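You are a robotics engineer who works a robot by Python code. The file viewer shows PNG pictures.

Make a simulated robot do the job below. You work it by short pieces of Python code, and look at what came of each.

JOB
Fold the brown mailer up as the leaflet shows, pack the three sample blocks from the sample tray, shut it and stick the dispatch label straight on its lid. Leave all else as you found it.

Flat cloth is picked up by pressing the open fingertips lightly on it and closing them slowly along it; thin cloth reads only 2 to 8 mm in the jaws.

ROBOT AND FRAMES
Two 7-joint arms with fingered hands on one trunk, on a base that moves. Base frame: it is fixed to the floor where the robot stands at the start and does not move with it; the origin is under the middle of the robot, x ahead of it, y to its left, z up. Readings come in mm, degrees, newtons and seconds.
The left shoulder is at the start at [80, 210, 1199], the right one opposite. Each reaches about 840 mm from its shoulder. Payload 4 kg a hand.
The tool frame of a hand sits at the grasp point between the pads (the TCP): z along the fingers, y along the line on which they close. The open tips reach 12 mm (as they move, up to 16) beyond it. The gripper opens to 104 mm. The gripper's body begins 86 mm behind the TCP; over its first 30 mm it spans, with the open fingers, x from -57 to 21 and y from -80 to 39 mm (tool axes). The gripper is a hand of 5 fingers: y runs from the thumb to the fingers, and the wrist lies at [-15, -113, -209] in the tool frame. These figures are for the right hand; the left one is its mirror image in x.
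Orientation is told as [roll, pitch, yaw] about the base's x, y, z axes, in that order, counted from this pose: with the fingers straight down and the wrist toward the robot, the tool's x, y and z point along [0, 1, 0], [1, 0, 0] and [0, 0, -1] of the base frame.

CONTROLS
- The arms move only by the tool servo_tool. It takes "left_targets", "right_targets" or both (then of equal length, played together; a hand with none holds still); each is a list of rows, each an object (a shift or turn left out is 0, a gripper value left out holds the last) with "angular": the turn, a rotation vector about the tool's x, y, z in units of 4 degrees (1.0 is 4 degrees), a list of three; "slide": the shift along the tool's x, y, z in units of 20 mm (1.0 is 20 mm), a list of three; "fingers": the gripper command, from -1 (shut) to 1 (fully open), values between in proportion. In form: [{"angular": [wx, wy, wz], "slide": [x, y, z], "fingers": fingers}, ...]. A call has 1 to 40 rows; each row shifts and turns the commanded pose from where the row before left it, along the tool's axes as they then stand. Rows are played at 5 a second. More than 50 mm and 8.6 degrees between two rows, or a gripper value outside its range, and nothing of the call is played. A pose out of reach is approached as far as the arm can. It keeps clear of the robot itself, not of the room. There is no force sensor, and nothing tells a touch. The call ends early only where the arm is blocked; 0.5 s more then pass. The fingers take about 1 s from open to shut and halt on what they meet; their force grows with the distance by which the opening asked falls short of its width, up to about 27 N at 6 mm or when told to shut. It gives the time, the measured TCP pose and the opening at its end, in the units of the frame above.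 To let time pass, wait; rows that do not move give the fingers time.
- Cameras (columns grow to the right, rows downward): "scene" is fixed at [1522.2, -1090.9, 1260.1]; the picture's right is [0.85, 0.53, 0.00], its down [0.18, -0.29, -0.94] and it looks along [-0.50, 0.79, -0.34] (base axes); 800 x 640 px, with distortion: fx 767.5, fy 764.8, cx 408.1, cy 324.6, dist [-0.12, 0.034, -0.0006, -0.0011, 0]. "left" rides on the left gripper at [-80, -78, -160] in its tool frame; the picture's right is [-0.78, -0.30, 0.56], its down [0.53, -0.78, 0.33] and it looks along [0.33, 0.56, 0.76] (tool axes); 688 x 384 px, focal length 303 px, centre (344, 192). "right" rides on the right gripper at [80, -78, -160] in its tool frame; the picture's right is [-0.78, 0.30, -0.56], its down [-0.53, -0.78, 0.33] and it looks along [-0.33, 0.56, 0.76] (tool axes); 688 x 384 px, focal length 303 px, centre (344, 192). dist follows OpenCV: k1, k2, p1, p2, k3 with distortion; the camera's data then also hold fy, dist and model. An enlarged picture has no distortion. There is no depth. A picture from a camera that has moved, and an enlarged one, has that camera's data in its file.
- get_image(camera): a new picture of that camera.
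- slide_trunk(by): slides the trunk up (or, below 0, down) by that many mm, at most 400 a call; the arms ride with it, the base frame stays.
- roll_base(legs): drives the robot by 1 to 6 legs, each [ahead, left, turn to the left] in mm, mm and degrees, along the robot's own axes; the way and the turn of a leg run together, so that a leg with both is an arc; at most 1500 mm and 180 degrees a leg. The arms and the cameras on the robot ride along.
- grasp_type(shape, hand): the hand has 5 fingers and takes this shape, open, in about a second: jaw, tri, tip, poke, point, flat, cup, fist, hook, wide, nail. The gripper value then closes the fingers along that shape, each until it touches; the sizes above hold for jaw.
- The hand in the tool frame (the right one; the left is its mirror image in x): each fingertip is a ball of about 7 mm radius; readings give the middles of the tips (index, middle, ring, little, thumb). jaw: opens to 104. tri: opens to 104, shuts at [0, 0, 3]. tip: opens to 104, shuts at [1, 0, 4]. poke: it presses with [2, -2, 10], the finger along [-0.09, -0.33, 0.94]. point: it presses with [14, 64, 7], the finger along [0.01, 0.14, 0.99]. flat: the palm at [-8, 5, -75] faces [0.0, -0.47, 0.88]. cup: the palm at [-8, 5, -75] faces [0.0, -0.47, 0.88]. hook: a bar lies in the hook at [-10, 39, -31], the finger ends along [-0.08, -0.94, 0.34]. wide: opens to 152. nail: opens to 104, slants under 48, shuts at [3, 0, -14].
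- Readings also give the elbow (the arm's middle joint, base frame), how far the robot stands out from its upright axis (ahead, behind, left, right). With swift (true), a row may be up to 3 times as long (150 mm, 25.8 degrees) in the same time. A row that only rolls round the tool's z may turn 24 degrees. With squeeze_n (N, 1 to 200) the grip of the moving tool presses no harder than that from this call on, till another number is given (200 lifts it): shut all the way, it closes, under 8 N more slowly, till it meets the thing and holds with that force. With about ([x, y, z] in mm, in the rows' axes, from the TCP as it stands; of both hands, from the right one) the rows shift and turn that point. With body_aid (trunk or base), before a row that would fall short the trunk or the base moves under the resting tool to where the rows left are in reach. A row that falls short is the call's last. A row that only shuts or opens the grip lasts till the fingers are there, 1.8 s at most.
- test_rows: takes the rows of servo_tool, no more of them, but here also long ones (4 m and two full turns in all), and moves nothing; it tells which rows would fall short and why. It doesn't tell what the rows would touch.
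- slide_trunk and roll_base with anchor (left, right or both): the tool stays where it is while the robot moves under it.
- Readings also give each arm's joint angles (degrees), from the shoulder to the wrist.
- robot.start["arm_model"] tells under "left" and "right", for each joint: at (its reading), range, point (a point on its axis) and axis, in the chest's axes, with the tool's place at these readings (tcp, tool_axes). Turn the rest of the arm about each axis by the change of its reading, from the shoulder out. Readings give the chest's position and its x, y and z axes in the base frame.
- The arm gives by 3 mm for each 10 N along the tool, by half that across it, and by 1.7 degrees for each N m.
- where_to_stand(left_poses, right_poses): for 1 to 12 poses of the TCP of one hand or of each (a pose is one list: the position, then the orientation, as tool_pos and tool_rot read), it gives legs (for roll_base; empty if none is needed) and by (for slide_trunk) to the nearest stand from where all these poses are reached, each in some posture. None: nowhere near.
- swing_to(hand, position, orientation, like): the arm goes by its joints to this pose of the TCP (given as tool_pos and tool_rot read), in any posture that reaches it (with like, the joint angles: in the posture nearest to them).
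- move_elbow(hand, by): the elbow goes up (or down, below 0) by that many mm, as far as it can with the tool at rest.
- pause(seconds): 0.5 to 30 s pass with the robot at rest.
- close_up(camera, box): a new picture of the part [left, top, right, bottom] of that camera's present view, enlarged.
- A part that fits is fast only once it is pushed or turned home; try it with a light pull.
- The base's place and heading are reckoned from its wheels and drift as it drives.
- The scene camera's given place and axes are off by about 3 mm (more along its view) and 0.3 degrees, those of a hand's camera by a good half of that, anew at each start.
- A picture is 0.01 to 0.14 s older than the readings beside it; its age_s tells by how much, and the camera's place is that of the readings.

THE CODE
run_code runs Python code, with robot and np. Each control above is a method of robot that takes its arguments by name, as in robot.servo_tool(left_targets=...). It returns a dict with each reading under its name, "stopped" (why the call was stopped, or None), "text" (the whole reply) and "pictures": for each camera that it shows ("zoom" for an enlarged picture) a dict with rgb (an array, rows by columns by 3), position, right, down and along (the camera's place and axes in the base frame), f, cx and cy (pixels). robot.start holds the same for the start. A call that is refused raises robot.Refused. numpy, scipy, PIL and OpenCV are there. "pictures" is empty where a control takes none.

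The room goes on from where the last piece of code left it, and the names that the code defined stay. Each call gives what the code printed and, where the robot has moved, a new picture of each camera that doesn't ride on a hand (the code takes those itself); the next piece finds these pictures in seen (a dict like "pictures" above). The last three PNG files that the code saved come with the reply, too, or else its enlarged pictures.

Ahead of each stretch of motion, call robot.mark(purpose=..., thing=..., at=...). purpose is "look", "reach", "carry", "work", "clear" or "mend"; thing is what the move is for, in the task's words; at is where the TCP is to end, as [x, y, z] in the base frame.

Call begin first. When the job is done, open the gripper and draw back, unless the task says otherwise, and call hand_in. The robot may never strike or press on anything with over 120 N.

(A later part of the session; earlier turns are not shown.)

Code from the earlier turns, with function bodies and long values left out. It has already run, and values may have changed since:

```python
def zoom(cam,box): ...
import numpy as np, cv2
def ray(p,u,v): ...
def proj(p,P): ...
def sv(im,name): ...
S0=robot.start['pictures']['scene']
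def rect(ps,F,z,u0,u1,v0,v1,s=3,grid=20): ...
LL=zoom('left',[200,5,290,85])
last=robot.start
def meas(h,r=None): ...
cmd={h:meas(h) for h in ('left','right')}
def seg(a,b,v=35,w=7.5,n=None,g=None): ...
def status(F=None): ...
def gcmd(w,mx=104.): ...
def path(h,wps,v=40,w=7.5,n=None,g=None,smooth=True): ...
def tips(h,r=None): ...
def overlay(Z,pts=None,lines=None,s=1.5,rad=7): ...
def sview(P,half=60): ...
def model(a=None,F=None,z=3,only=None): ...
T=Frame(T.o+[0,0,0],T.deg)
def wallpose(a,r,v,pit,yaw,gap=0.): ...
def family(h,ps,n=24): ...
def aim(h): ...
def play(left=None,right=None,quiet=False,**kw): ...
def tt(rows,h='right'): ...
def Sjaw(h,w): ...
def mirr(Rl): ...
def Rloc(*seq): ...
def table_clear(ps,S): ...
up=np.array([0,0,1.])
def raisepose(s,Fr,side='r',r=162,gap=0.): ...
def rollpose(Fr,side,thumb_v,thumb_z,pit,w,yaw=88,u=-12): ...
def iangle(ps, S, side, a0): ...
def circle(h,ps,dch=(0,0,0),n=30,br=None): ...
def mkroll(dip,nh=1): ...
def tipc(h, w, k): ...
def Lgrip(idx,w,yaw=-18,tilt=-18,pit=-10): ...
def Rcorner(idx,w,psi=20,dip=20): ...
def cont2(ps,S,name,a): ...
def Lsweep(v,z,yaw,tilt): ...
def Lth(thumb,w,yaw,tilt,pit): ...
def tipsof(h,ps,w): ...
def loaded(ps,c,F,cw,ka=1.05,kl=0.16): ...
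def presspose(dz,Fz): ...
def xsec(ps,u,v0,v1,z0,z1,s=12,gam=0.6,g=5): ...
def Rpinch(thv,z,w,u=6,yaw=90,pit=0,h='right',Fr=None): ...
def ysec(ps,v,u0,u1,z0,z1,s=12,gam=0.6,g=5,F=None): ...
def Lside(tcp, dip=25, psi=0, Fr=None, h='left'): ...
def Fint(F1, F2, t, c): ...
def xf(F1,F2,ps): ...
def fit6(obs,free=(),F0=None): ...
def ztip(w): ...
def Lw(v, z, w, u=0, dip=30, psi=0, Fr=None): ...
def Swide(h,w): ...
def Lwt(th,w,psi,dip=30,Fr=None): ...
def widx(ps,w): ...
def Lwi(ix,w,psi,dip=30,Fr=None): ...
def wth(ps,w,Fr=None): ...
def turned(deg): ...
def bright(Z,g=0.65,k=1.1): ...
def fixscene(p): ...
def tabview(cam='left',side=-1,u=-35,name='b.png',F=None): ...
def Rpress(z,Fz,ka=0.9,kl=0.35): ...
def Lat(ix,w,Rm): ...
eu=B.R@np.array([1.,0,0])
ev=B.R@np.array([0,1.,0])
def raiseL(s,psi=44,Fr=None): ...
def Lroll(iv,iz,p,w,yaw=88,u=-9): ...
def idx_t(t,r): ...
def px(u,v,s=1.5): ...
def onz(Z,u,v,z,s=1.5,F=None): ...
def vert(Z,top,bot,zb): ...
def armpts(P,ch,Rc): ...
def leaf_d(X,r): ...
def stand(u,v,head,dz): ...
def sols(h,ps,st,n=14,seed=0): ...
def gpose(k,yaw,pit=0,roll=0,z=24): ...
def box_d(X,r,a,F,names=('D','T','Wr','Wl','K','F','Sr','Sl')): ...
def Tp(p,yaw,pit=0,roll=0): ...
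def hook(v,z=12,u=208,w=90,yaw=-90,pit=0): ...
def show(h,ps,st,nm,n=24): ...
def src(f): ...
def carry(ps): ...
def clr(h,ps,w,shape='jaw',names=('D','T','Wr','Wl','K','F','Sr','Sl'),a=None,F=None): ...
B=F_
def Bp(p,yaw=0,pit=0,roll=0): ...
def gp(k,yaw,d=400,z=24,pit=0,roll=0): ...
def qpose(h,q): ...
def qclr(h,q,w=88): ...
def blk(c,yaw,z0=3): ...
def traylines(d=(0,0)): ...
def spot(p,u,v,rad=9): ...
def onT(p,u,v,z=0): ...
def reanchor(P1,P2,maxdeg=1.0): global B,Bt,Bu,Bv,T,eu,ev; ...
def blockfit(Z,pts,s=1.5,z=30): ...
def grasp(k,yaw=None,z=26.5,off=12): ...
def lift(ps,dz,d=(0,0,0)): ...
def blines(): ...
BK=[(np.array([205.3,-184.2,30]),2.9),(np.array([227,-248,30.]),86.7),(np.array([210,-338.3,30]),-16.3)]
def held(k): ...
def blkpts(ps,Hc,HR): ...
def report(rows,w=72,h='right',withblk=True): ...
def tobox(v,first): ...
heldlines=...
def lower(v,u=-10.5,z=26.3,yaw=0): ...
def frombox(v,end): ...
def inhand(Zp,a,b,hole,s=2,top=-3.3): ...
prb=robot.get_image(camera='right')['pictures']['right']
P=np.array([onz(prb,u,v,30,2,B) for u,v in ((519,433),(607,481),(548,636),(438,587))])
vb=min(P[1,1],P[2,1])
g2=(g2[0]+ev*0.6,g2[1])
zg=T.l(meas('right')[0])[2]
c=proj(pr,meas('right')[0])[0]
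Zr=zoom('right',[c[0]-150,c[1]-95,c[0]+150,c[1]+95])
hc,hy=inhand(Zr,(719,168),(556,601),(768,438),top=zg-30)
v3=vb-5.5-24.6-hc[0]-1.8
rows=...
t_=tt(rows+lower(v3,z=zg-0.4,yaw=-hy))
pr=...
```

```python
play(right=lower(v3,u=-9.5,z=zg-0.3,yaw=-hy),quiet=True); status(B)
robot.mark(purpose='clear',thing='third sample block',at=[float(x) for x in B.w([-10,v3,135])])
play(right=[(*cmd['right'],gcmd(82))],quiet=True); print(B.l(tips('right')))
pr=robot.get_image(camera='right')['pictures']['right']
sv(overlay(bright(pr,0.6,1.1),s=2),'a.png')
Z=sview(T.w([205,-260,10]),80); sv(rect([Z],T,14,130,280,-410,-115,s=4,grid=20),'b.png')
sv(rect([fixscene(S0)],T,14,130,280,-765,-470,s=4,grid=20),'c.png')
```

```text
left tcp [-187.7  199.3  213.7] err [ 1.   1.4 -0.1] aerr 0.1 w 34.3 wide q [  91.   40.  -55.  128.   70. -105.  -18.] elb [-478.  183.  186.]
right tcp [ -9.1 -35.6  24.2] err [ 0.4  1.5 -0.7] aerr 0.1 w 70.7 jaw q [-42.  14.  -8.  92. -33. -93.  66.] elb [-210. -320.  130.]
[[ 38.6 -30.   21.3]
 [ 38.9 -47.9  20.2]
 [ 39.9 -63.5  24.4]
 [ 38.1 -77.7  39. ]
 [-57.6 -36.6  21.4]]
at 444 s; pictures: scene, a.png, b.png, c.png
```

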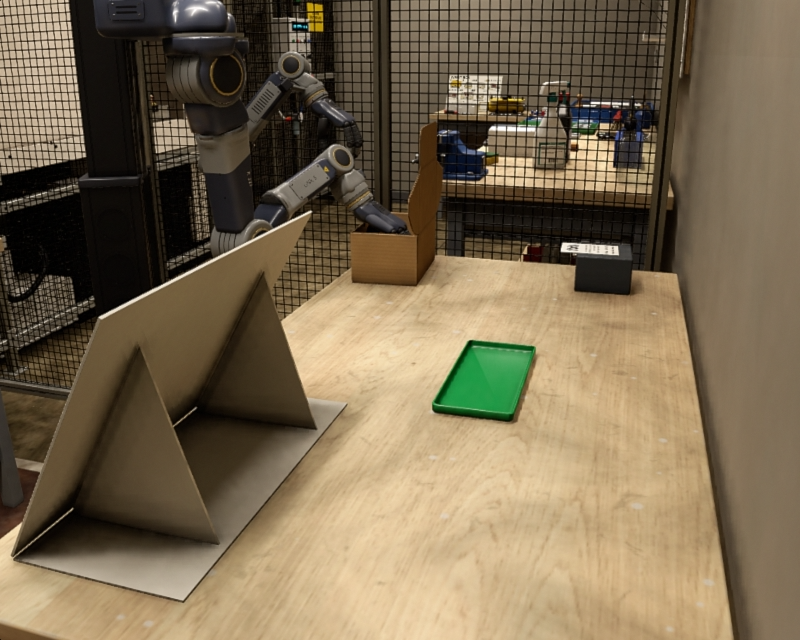

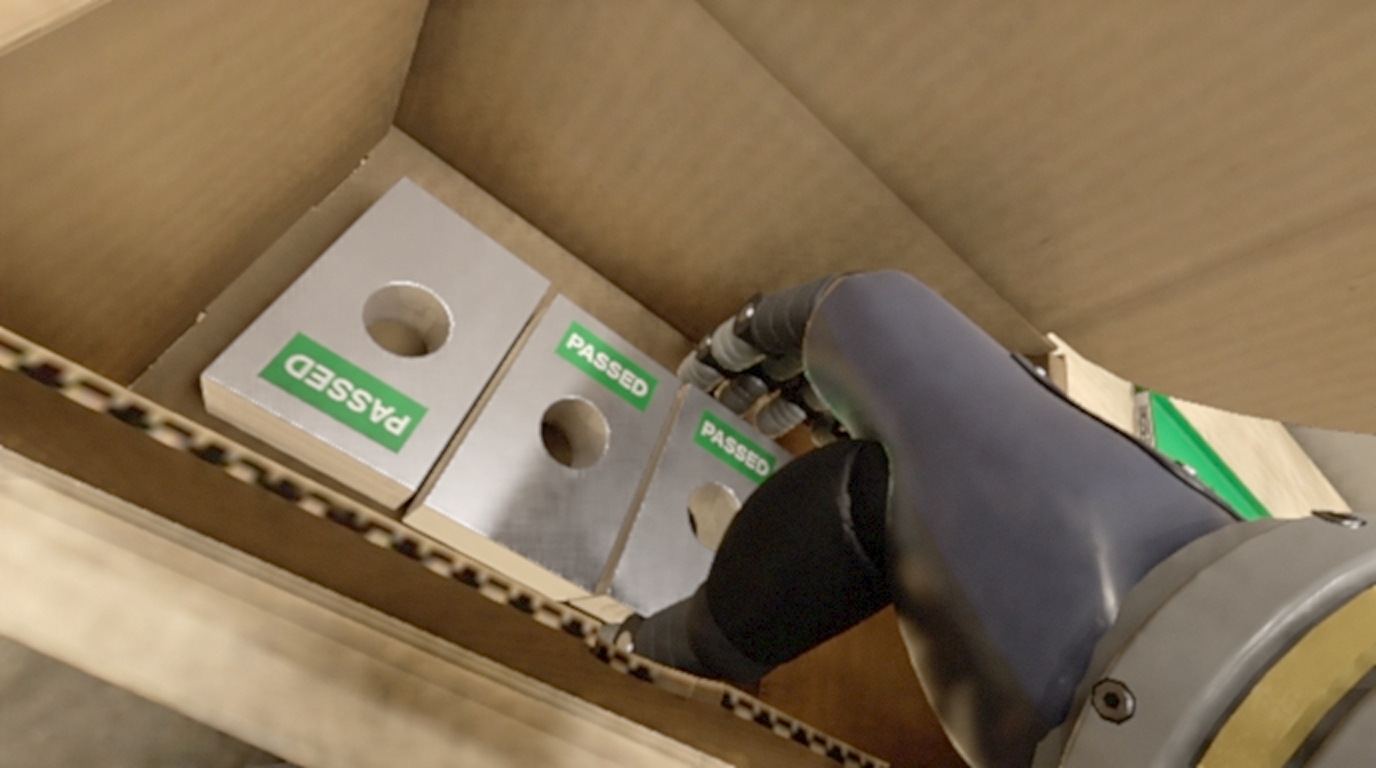

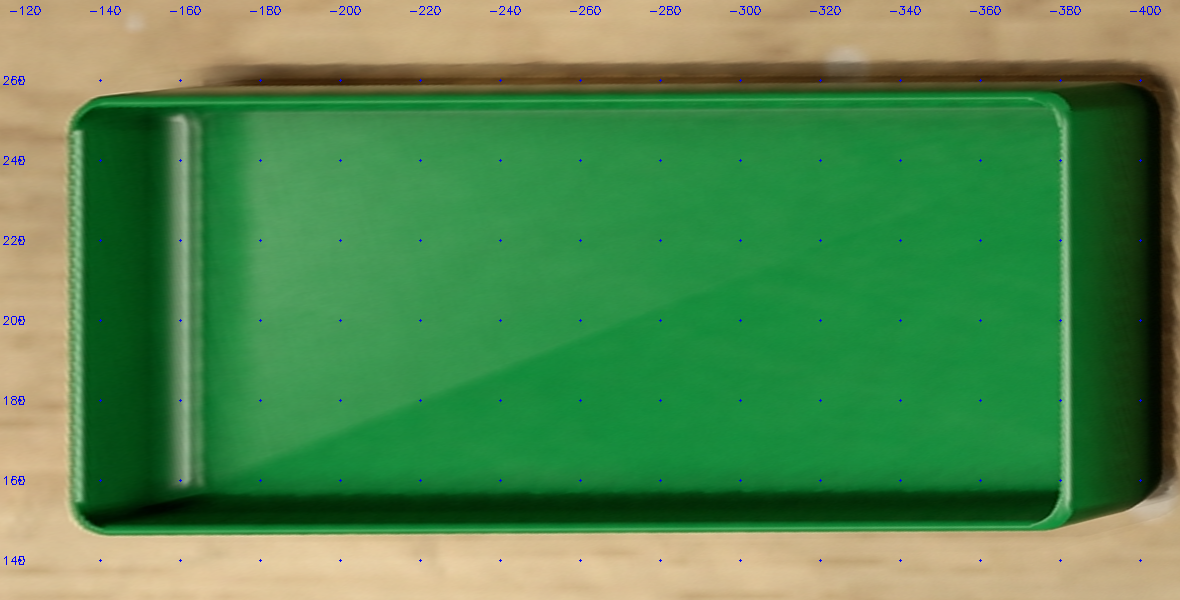

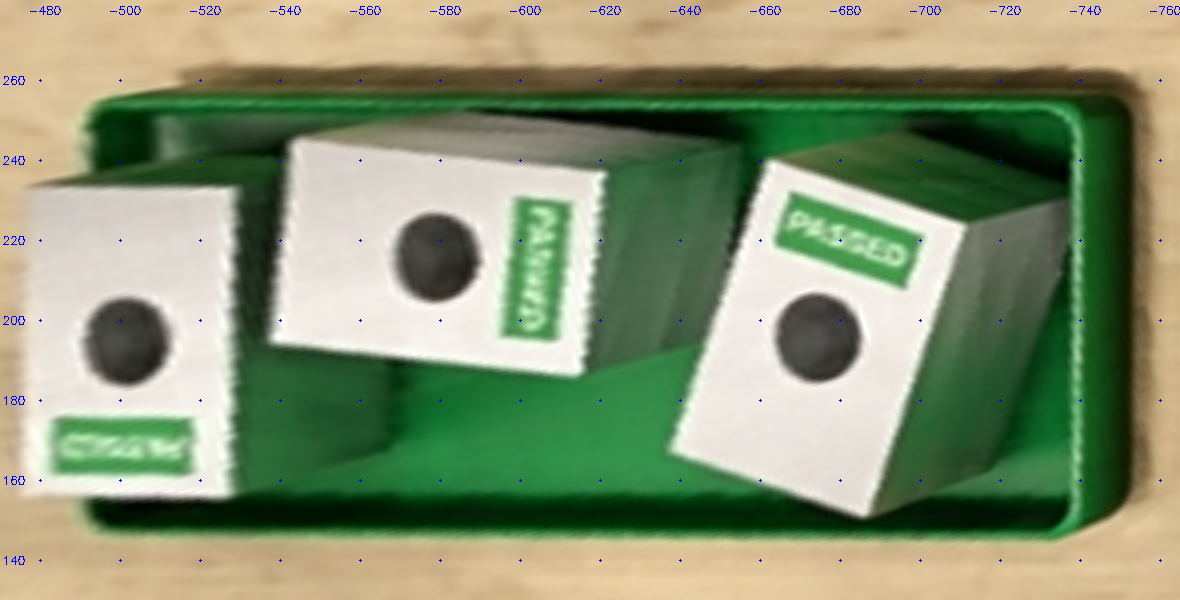

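```python
gt=Tp([190,-138,16.5],-89.4); ge=Tp([189.5,-495,17.0],-90)
fb=frombox(v3,[Tp([55,-95,86],-45),Tp([150,-135,72],-76),lift(gt,32)]); fb[0]=Bp([-10,v3,122],0); fb[1]=Bp([-22,-82,141],-4,-5,5)
rows=path('right',fb,v=42,w=7.5)
rows=[(*Bp([-9.5,v3,42],-hy),None)]+[(x[0],x[1],gcmd(32) if i>6 else None) for i,x in enumerate(rows)]
allr=rows+seg(lift(gt,32),gt)+seg(gt,ge,v=40)
print(len(allr),tt(allr)); report(allr[10:],w=30,withblk=False)
show('right',ge,(np.array(last['chest position']),np.array(last['chest axes']).T),'end'); show('right',gt,(np.array(last['chest position']),np.array(last['chest axes']).T),'start')
```

```text
30 every row is in reach
[-33. -35.  95.] [-21.  -9.   8. 128. -34. -95.  54.] 0 arm leaf 260 box 97 hand Wr 74 blk 0
[ -3. -56.  92.] [-16.  -3.  12. 123. -33. -97.  52.] 0 arm leaf 267 box 84 hand Wr 50 blk 0
[ 28. -77.  89.] [-13.   4.  17. 116. -34. -98.  50.] 0 arm leaf 273 box 82 hand Wr 56 blk 0
[ 58. -96.  86.] [-13.  12.  23. 109. -37. -98.  49.] 0 arm leaf 278 box 90 hand Wr 88 blk 0
[  80. -105.   82.] [-16.  18.  30. 102. -42. -97.  52.] 0 arm leaf 278 box 90 hand Wr 93 blk 0
[ 102. -115.   79.] [-18.  25.  38.  95. -49. -95.  55.] 0 arm leaf 280 box 77 hand Wr 97 blk 0
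[ 124. -124.   76.] [-20.  33.  47.  87. -58. -91.  58.] 0 arm leaf 284 box 64 hand Wr 110 blk 0
[ 147. -134.   73.] [-19.  42.  54.  78. -67. -87.  63.] 0 arm leaf 290 box 47 hand Wr 131 blk 0
[ 168. -136.   61.] [-15.  49.  59.  67. -76. -84.  71.] 0 arm leaf 304 box 37 hand Wr 149 blk 0
[ 190. -138.   48.] [-10.  55.  61.  55. -83. -84.  82.] 0 arm leaf 321 box 38 hand Wr 173 blk 0
[ 190. -138.   16.] [ -9.  54.  63.  50. -84. -80.  86.] 0 arm leaf 328 box 31 hand Wr 166 blk 0
[ 190. -178.   17.] [ -6.  53.  65.  52. -83. -77.  82.] 0 arm leaf 296 box 48 hand Wr 187 blk 0
[ 190. -217.   17.] [ -2.  53.  65.  53. -83. -74.  77.] 0 arm leaf 265 box 59 hand Wr 213 blk 0
[ 190. -257.   17.] [  3.  53.  65.  53. -82. -71.  73.] 0 arm leaf 236 box 71 hand Wr 242 blk 0
[ 190. -297.   17.] [  9.  53.  65.  52. -81. -69.  70.] 0 arm leaf 210 box 81 hand Wr 273 blk 0
[ 190. -336.   17.] [ 15.  54.  63.  49. -81. -67.  67.] 0 arm leaf 188 box 98 hand Wr 306 blk 0
[ 190. -376.   17.] [ 22.  55.  61.  45. -80. -64.  65.] 0 arm leaf 168 box 121 hand Wr 340 blk 0
[ 190. -416.   17.] [ 29.  57.  59.  40. -80. -62.  64.] 0 arm leaf 139 box 150 hand Wr 375 blk 0
[ 190. -455.   17.] [ 37.  59.  56.  33. -80. -60.  64.] 0 arm leaf 111 box 185 hand Wr 411 blk 0
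[ 190. -495.   17.] [ 46.  63.  52.  22. -81. -58.  66.] 0 arm leaf 76 box 230 hand Wr 447 blk 0
end 21 (array([ -84., -231.,  254.]), 54, 268, array([ 54.,  59.,   6.,  22., -40., -65.,  71.])) | worst low: leaf 29 box 229
start 21 (array([-118.,  -89.,  191.]), 246, 97, array([ 17.,  42.,  -4.,  50., -34., -99.,  98.])) | worst low: leaf 178 box 38
at 444 s; pictures: scene
```

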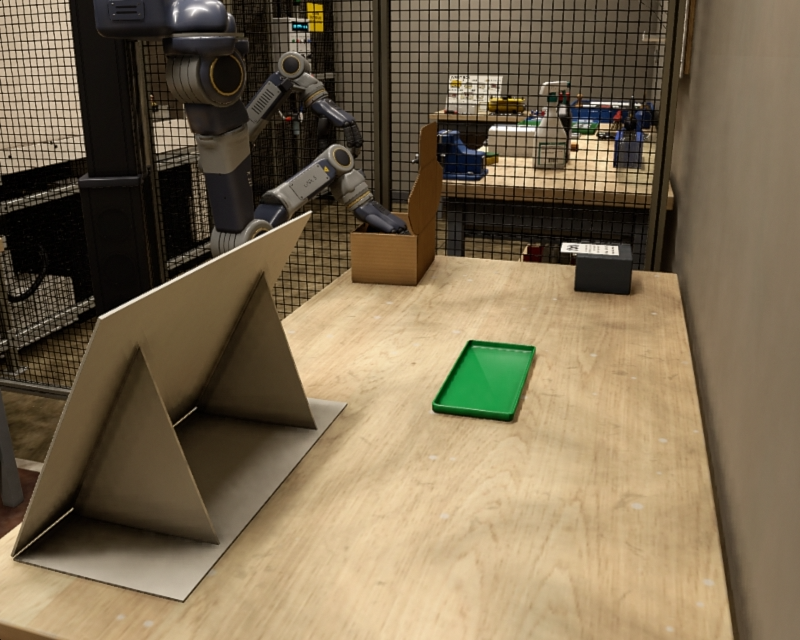

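```python
play(right=rows[:4],quiet=True)
prb=robot.get_image(camera='right')['pictures']['right']
sv(overlay(bright(prb,0.7,1),lines=model(only=['F','K','Sr','Sl','D','base']),s=2),'a.png')
robot.mark(purpose='reach',thing='sample tray',at=[float(x) for x in gt[0]])
play(right=rows[4:],quiet=True); status(T); print(qclr('right',np.array(last['right_joint angles'])))
pr=robot.get_image(camera='right')['pictures']['right']; c=proj(pr,T.w([200,-150,14]))[0]
Zr=zoom('right',[c[0]-120,c[1]-75,c[0]+120,c[1]+75])
sv(rect([bright(Zr,0.7,1)],T,15,135,265,-175,-115,s=7,grid=10),'b.png'); print(T.l(tips('right')))
```

```text
left tcp [-295.6  448.6  213.6] err [ 1.7 -0.1 -0.2] aerr 0.1 w 34.3 wide q [  91.   40.  -55.  128.   70. -105.  -18.] elb [-587.  409.  188.]
right tcp [ 190.1 -136.7   46.8] err [ 0.1  1.3 -1.7] aerr 0.1 w 33.1 jaw q [  2.  46.  29.  55. -57. -96.  87.] elb [-122.  -23.  202.]
(array([ 189., -137.,   48.]), 292, 60, 37)
[[ 196.3 -159.5   42.3]
 [ 179.3 -159.6   42.3]
 [ 162.  -160.4   47.1]
 [ 148.2 -163.3   59. ]
 [ 190.4 -112.4   43.5]]
at 451 s; pictures: scene, a.png, b.png
```

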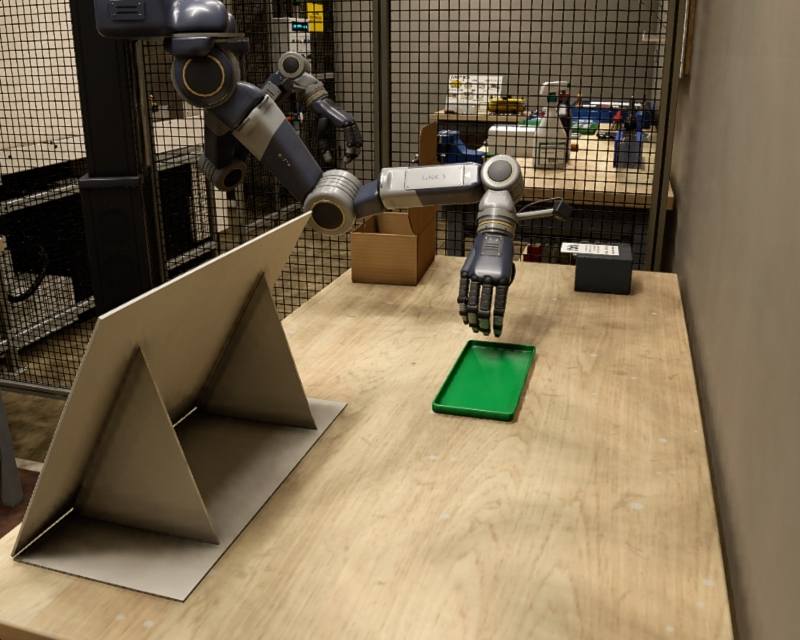

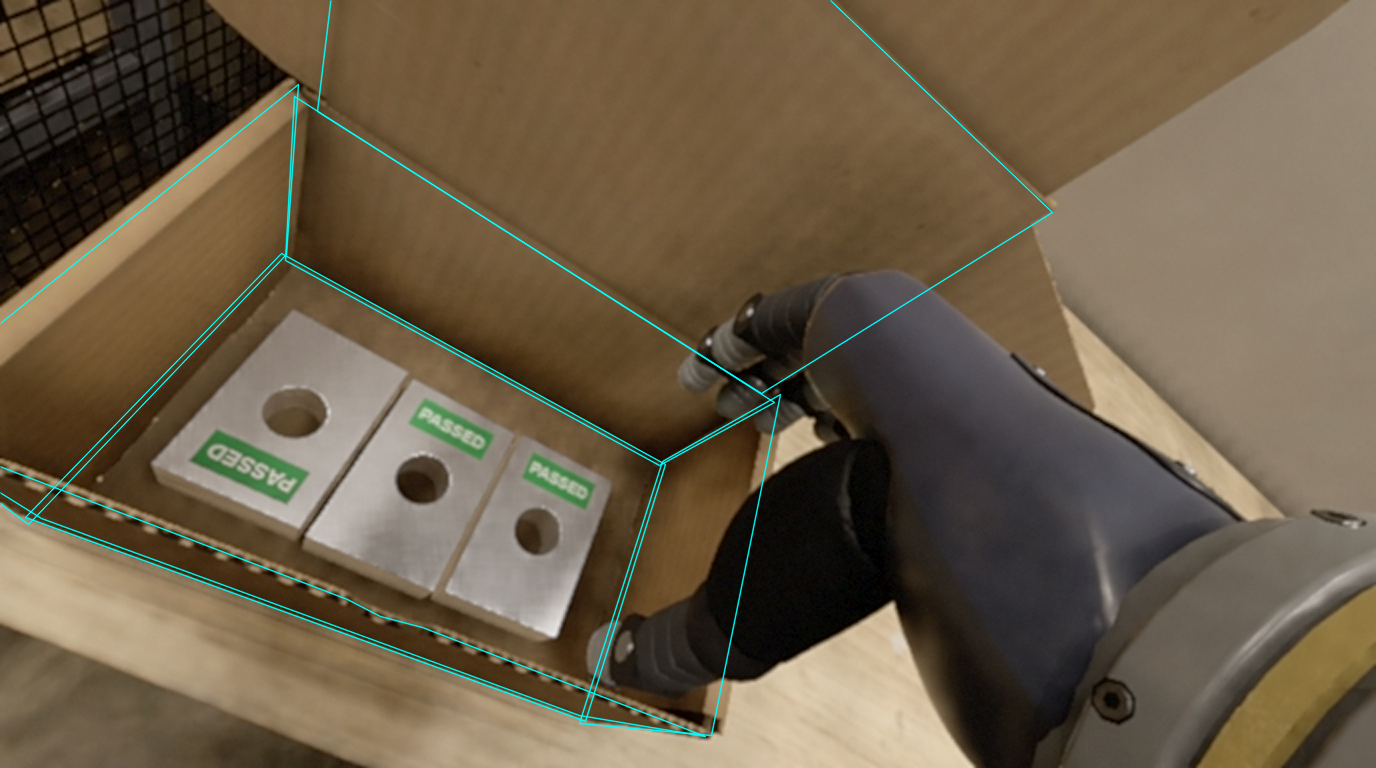

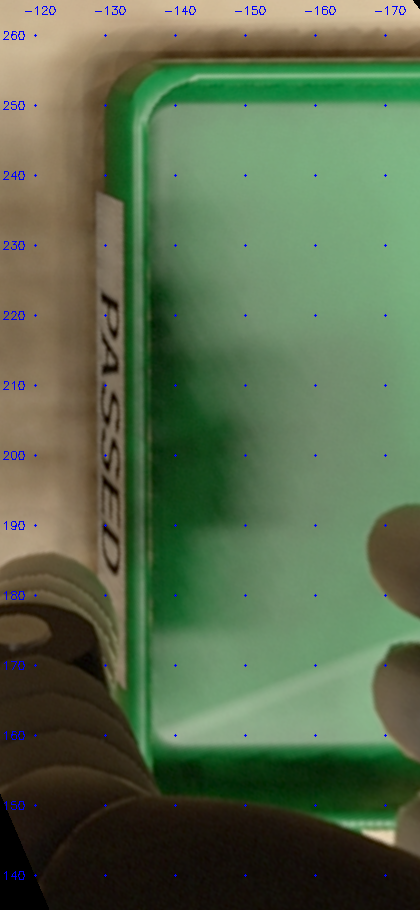

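```python
gt=Tp([191,-135,17.3],-89.4)
play(right=[(*lift(gt,13),gcmd(26)),(*gt,gcmd(22)),(*gt,-1.0)],quiet=True,squeeze_n=12); status(T); print(T.l(tips('right')))
Z=sview(T.w([200,-200,10]),70); sv(overlay(Z),'b.png')
```

```text
left tcp [-295.7  448.6  213.6] err [ 1.6 -0.1 -0.2] aerr 0.1 w 34.3 wide q [  91.   40.  -55.  128.   70. -105.  -18.] elb [-587.  409.  188.]
right tcp [ 192.8 -133.5   18.6] err [1.8 1.5 1.3] aerr 0.1 w 12.5 jaw q [  2.  45.  29.  50. -57. -92.  91.] elb [-125.  -29.  202.]
[[ 197.8 -142.6   16.5]
 [ 181.1 -143.5   16.2]
 [ 164.5 -142.3   17.7]
 [ 150.  -144.4   31. ]
 [ 193.7 -128.3   18.7]]
at 452 s; pictures: scene, b.png
```

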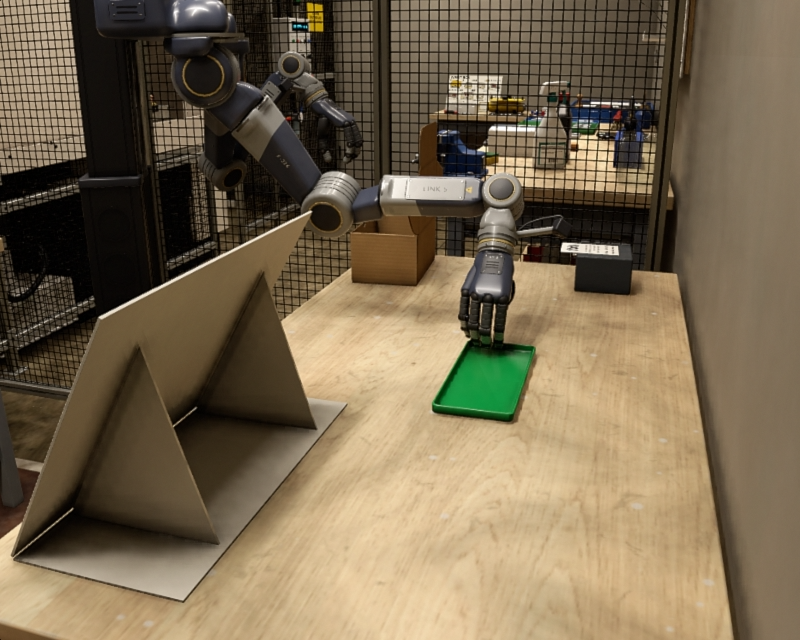

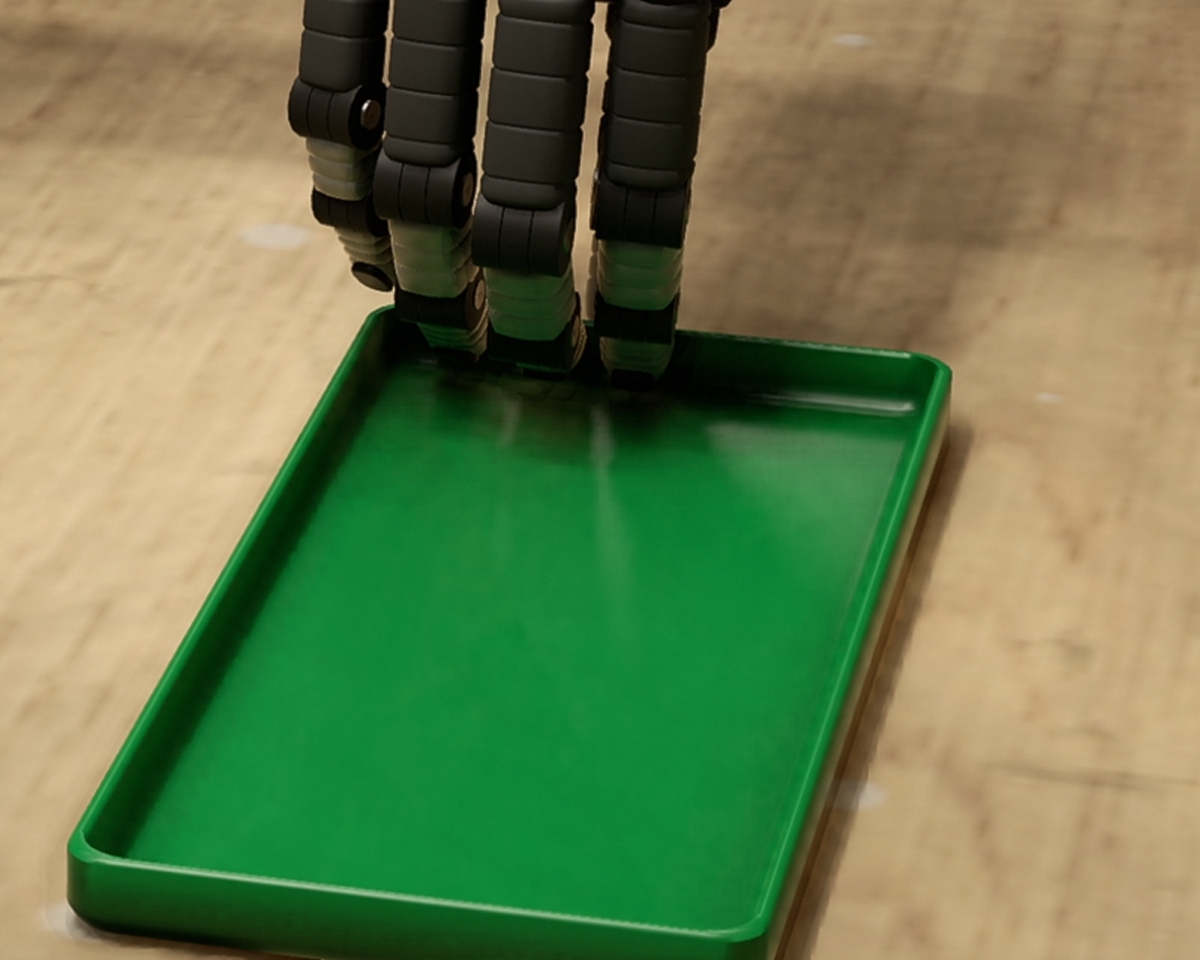

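```python
robot.mark(purpose='carry',thing='sample tray',at=[float(x) for x in T.w([190.5,-493,15])])
ds=[0,6,18,36,58,82,106,128,144,150]
rows=[(*Tp([191,-135-d,15],-89.4-0.6*d/358),None) for d in ds]
play(right=rows,quiet=True); status(T); print(T.l(tips('right')))
Z=sview(T.w([200,-410,10]),100); sv(rect([Z],T,14,120,290,-570,-260,s=3.5,grid=20),'b.png')
```

```text
left tcp [-296.   448.9  213.5] err [ 1.3  0.2 -0.3] aerr 0.1 w 34.3 wide q [  91.   40.  -55.  128.   70. -105.  -18.] elb [-587.  409.  188.]
right tcp [ 193.1 -283.9   17.4] err [2.1 1.1 2.4] aerr 0.3 w 6.5 jaw q [ 19.  44.  30.  52. -56. -82.  76.] elb [-113.  -85.  199.]
[[ 198.5 -291.1   14.2]
 [ 182.4 -291.8   14.8]
 [ 165.2 -290.9   16. ]
 [ 151.  -291.9   29.4]
 [ 193.6 -279.1   16. ]]
at 455 s; pictures: scene, b.png
```

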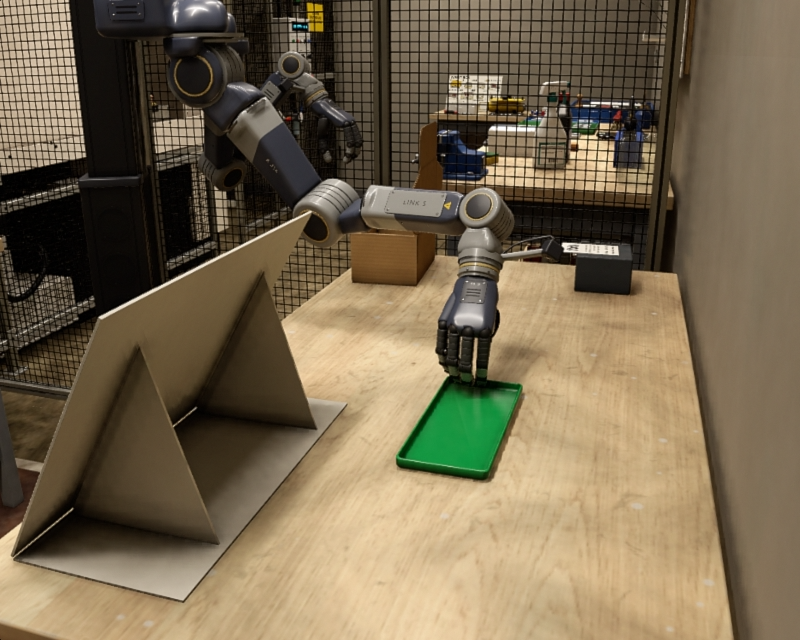

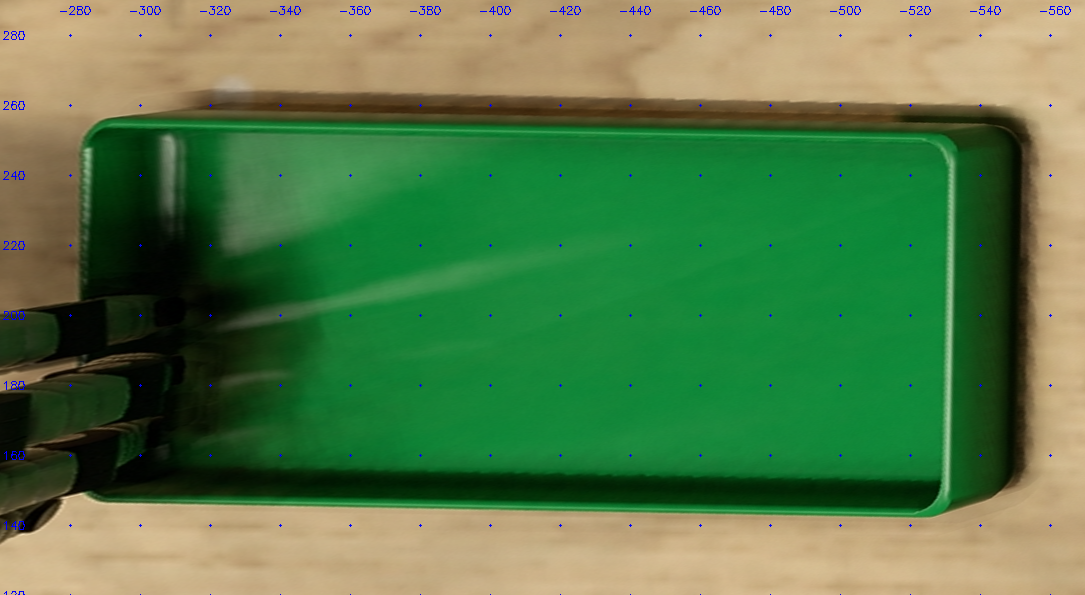

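```python
ds=[6,18,36,58,82,106,130,153,174,191,203,208]
rows=[(*Tp([191-1.5*d/208,-285-d,15.3],-89.65+0.6*d/208),None) for d in ds]
print(tt(rows))
play(right=rows,quiet=True); status(T); print(qclr('right',np.array(last['right_joint angles'])))
robot.mark(purpose='clear',thing='sample tray',at=[float(x) for x in T.w([186,-470,60])])
c0=cmd['right']
play(right=[(c0[0]+up*2,c0[1],gcmd(28)),(c0[0]+up*3,c0[1],gcmd(28)),(c0[0]+up*20,c0[1],None),(c0[0]+up*46+ev*18-eu*4,c0[1],None)],quiet=True)
Z=sview(T.w([200,-615,10]),115); sv(rect([Z],T,14,130,280,-765,-470,s=4,grid=20),'b.png')
```

```text
every row is in reach
left tcp [-295.5  448.2  213.7] err [ 1.8 -0.5 -0.1] aerr 0.1 w 34.3 wide q [  91.   40.  -55.  128.   70. -105.  -18.] elb [-587.  409.  188.]
right tcp [ 189.3 -493.2   17.6] err [-0.2 -0.2  2.3] aerr 0.3 w 6.3 jaw q [ 49.  58.  28.  25. -58. -62.  66.] elb [ -74. -202.  255.]
(array([ 187., -492.,   18.]), 68, 240, 7)
at 459 s; pictures: scene, b.png
```

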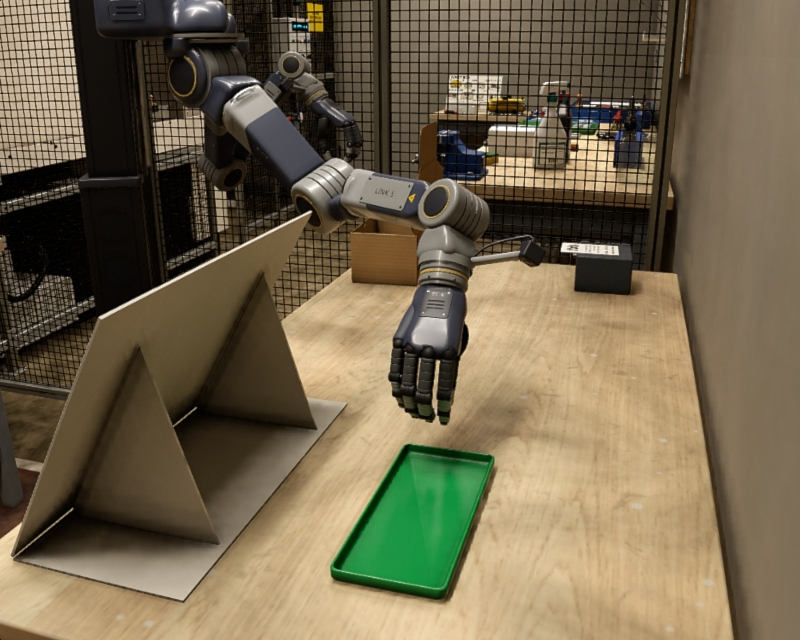

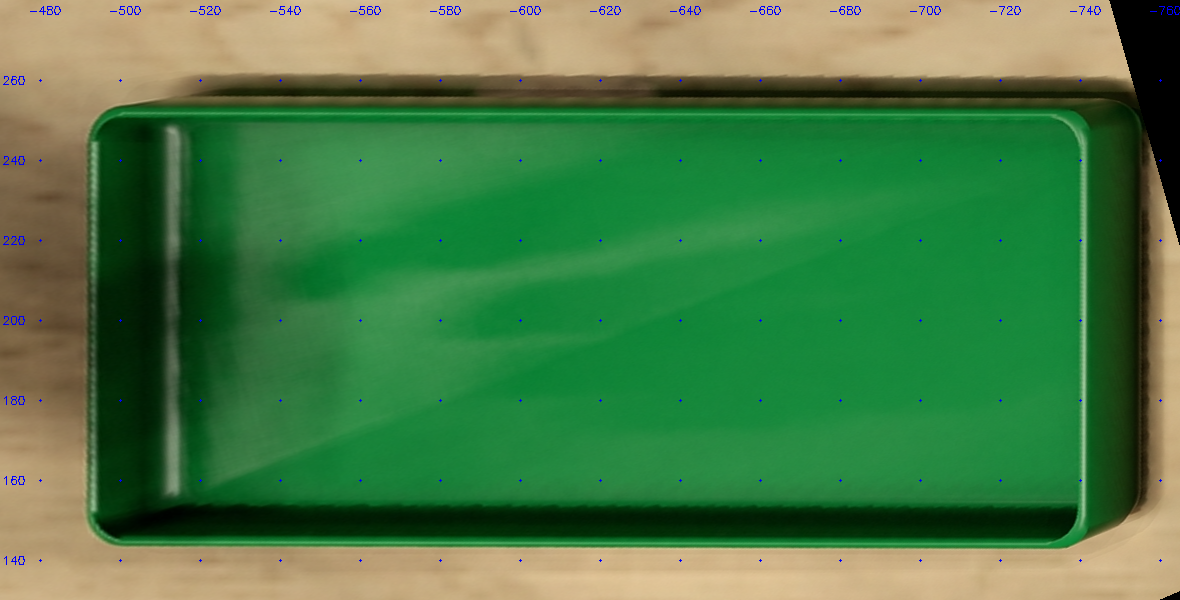

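```python
import os
print(sorted(os.listdir('.')))
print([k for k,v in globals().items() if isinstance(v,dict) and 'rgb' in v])
pl=robot.get_image(camera='left')['pictures']['left']
sv(overlay(bright(pl,0.8,1),lines=model(only=['F','K','Sr','Sl','D','base','T','Wl','Wr']),s=2),'a.png')
```

```text
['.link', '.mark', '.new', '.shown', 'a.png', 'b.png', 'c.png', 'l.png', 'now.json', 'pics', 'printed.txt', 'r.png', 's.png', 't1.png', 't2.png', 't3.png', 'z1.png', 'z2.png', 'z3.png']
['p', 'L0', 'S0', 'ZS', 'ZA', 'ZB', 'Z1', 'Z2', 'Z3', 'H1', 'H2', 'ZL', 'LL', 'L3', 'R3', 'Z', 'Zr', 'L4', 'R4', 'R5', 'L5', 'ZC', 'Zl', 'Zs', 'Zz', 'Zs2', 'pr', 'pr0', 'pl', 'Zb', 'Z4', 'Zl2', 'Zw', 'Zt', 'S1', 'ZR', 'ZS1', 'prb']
at 459 s; pictures: a.png
```

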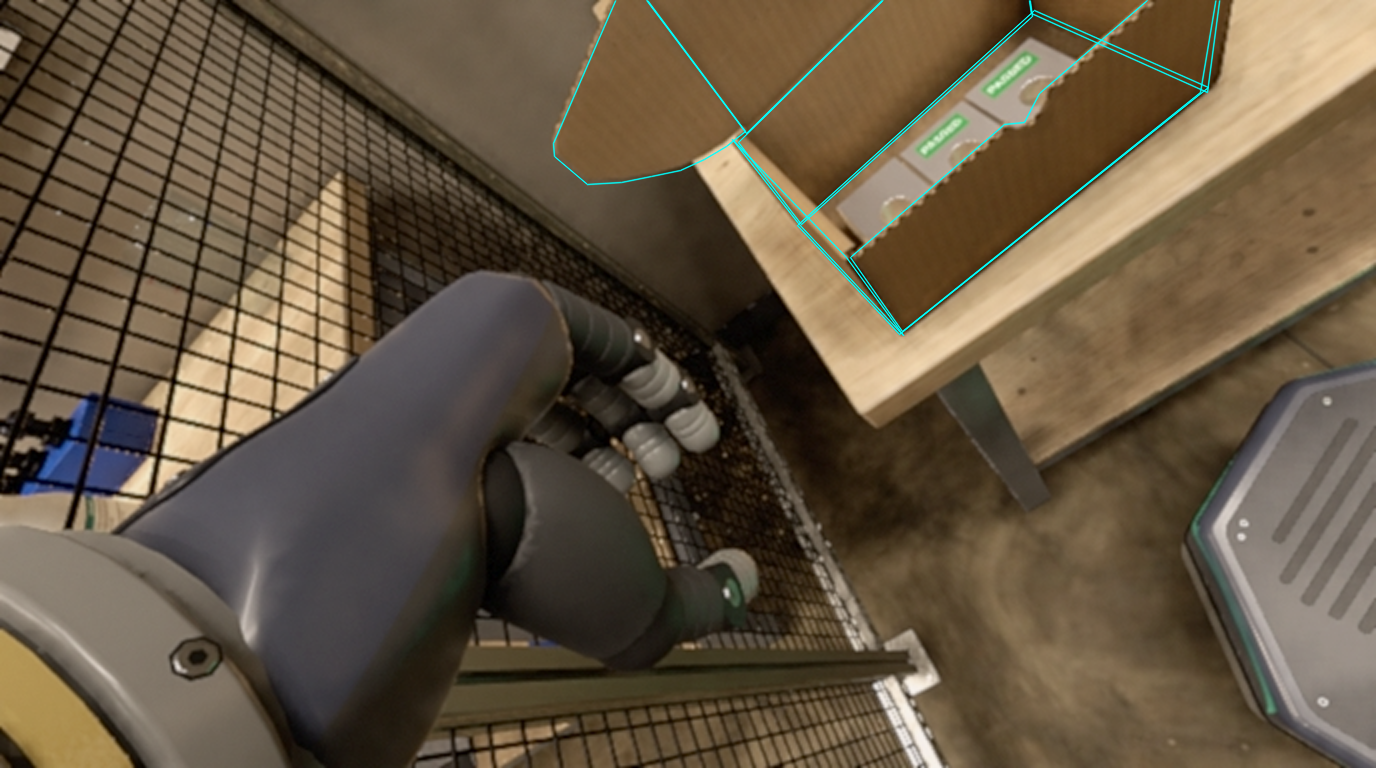

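```python
zf=-T.o[2]
print('post foot',[onz(pl,u,v,zf,2).round() for u,v in ((912,630),(938,682),(908,696),(915,658),(915,672))])
print('rail',[onz(pl,u,v,zf+z,2).round() for u,v in ((718,345),(800,500),(860,635),(925,755)) for z in (60,130)])
# post axis: vertical line through the rays
for u,v in ((900,662),(700,672),(480,697)):
    o,d=ray(pl,*px(u,v,2)); o=T.l(o); d=T.R.T@d; print([(o+d*(vv-o[1])/d[1]).round() for vv in (700,760,820)])
ims=[]
for k in ('L0','LL','L3','L4','L5','R3','R4','R5','H1','H2','ZB','ZA'):
    im=cv2.resize(globals()[k]['rgb'],(344,192)); im=np.ascontiguousarray(im); cv2.putText(im,k,(5,20),0,0.7,(255,0,0),2); ims.append(im)
sv(np.vstack([np.hstack(ims[i:i+4]) for i in (0,4,8)]),'a.png')
```

```text
post foot [array([-216.,  643., -798.]), array([-302.,  649., -798.]), array([-301.,  706., -798.]), array([-256.,  663., -798.]), array([-274.,  675., -798.])]
rail [array([ 508.,  695., -738.]), array([ 452.,  675., -668.]), array([  71.,  695., -738.]), array([  43.,  675., -668.]), array([-193.,  713., -738.]), array([-205.,  692., -668.]), array([-385.,  709., -738.]), array([-384.,  688., -668.])]
[array([-247.,  700., -836.]), array([ -223.,   760., -1057.]), array([ -199.,   820., -1279.])]
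[array([-248.,  700., -171.]), array([-225.,  760., -271.]), array([-201.,  820., -371.])]
[array([-257.,  700.,   90.]), array([-235.,  760.,   38.]), array([-213.,  820.,  -14.])]
at 459 s; pictures: a.png
```

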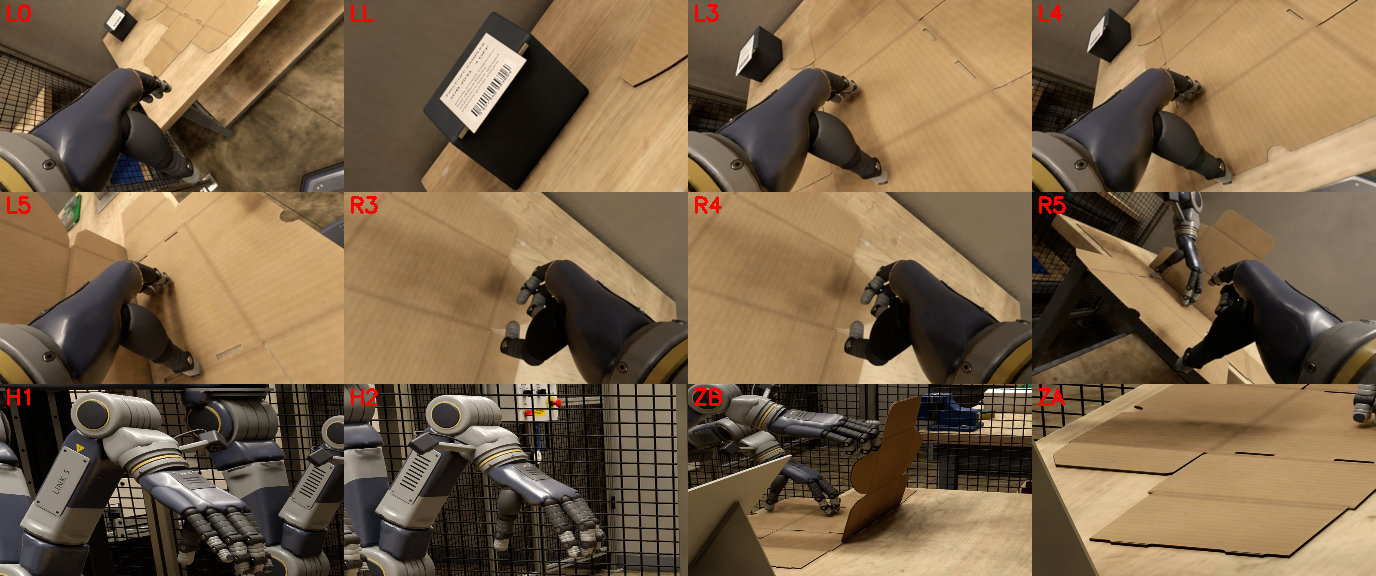

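```python
sv(overlay(bright(LL,0.7,1),s=2),'a.png')
Zlab=sview(T.w([330,275,50]),50); sv(overlay(bright(Zlab,0.7,1),s=1.5),'b.png')
ims=[]
for k in ('Z1','Z2','Z3','Z4','ZS','ZC','Zl','Zs','Zz','Zs2','Zl2','Zw'):
    im=cv2.resize(globals()[k]['rgb'],(344,192)); im=np.ascontiguousarray(im); cv2.putText(im,k,(5,20),0,0.7,(255,0,0),2); ims.append(im)
sv(np.vstack([np.hstack(ims[i:i+4]) for i in (0,4,8)]),'c.png')
```

```text
at 459 s; pictures: a.png, b.png, c.png
```

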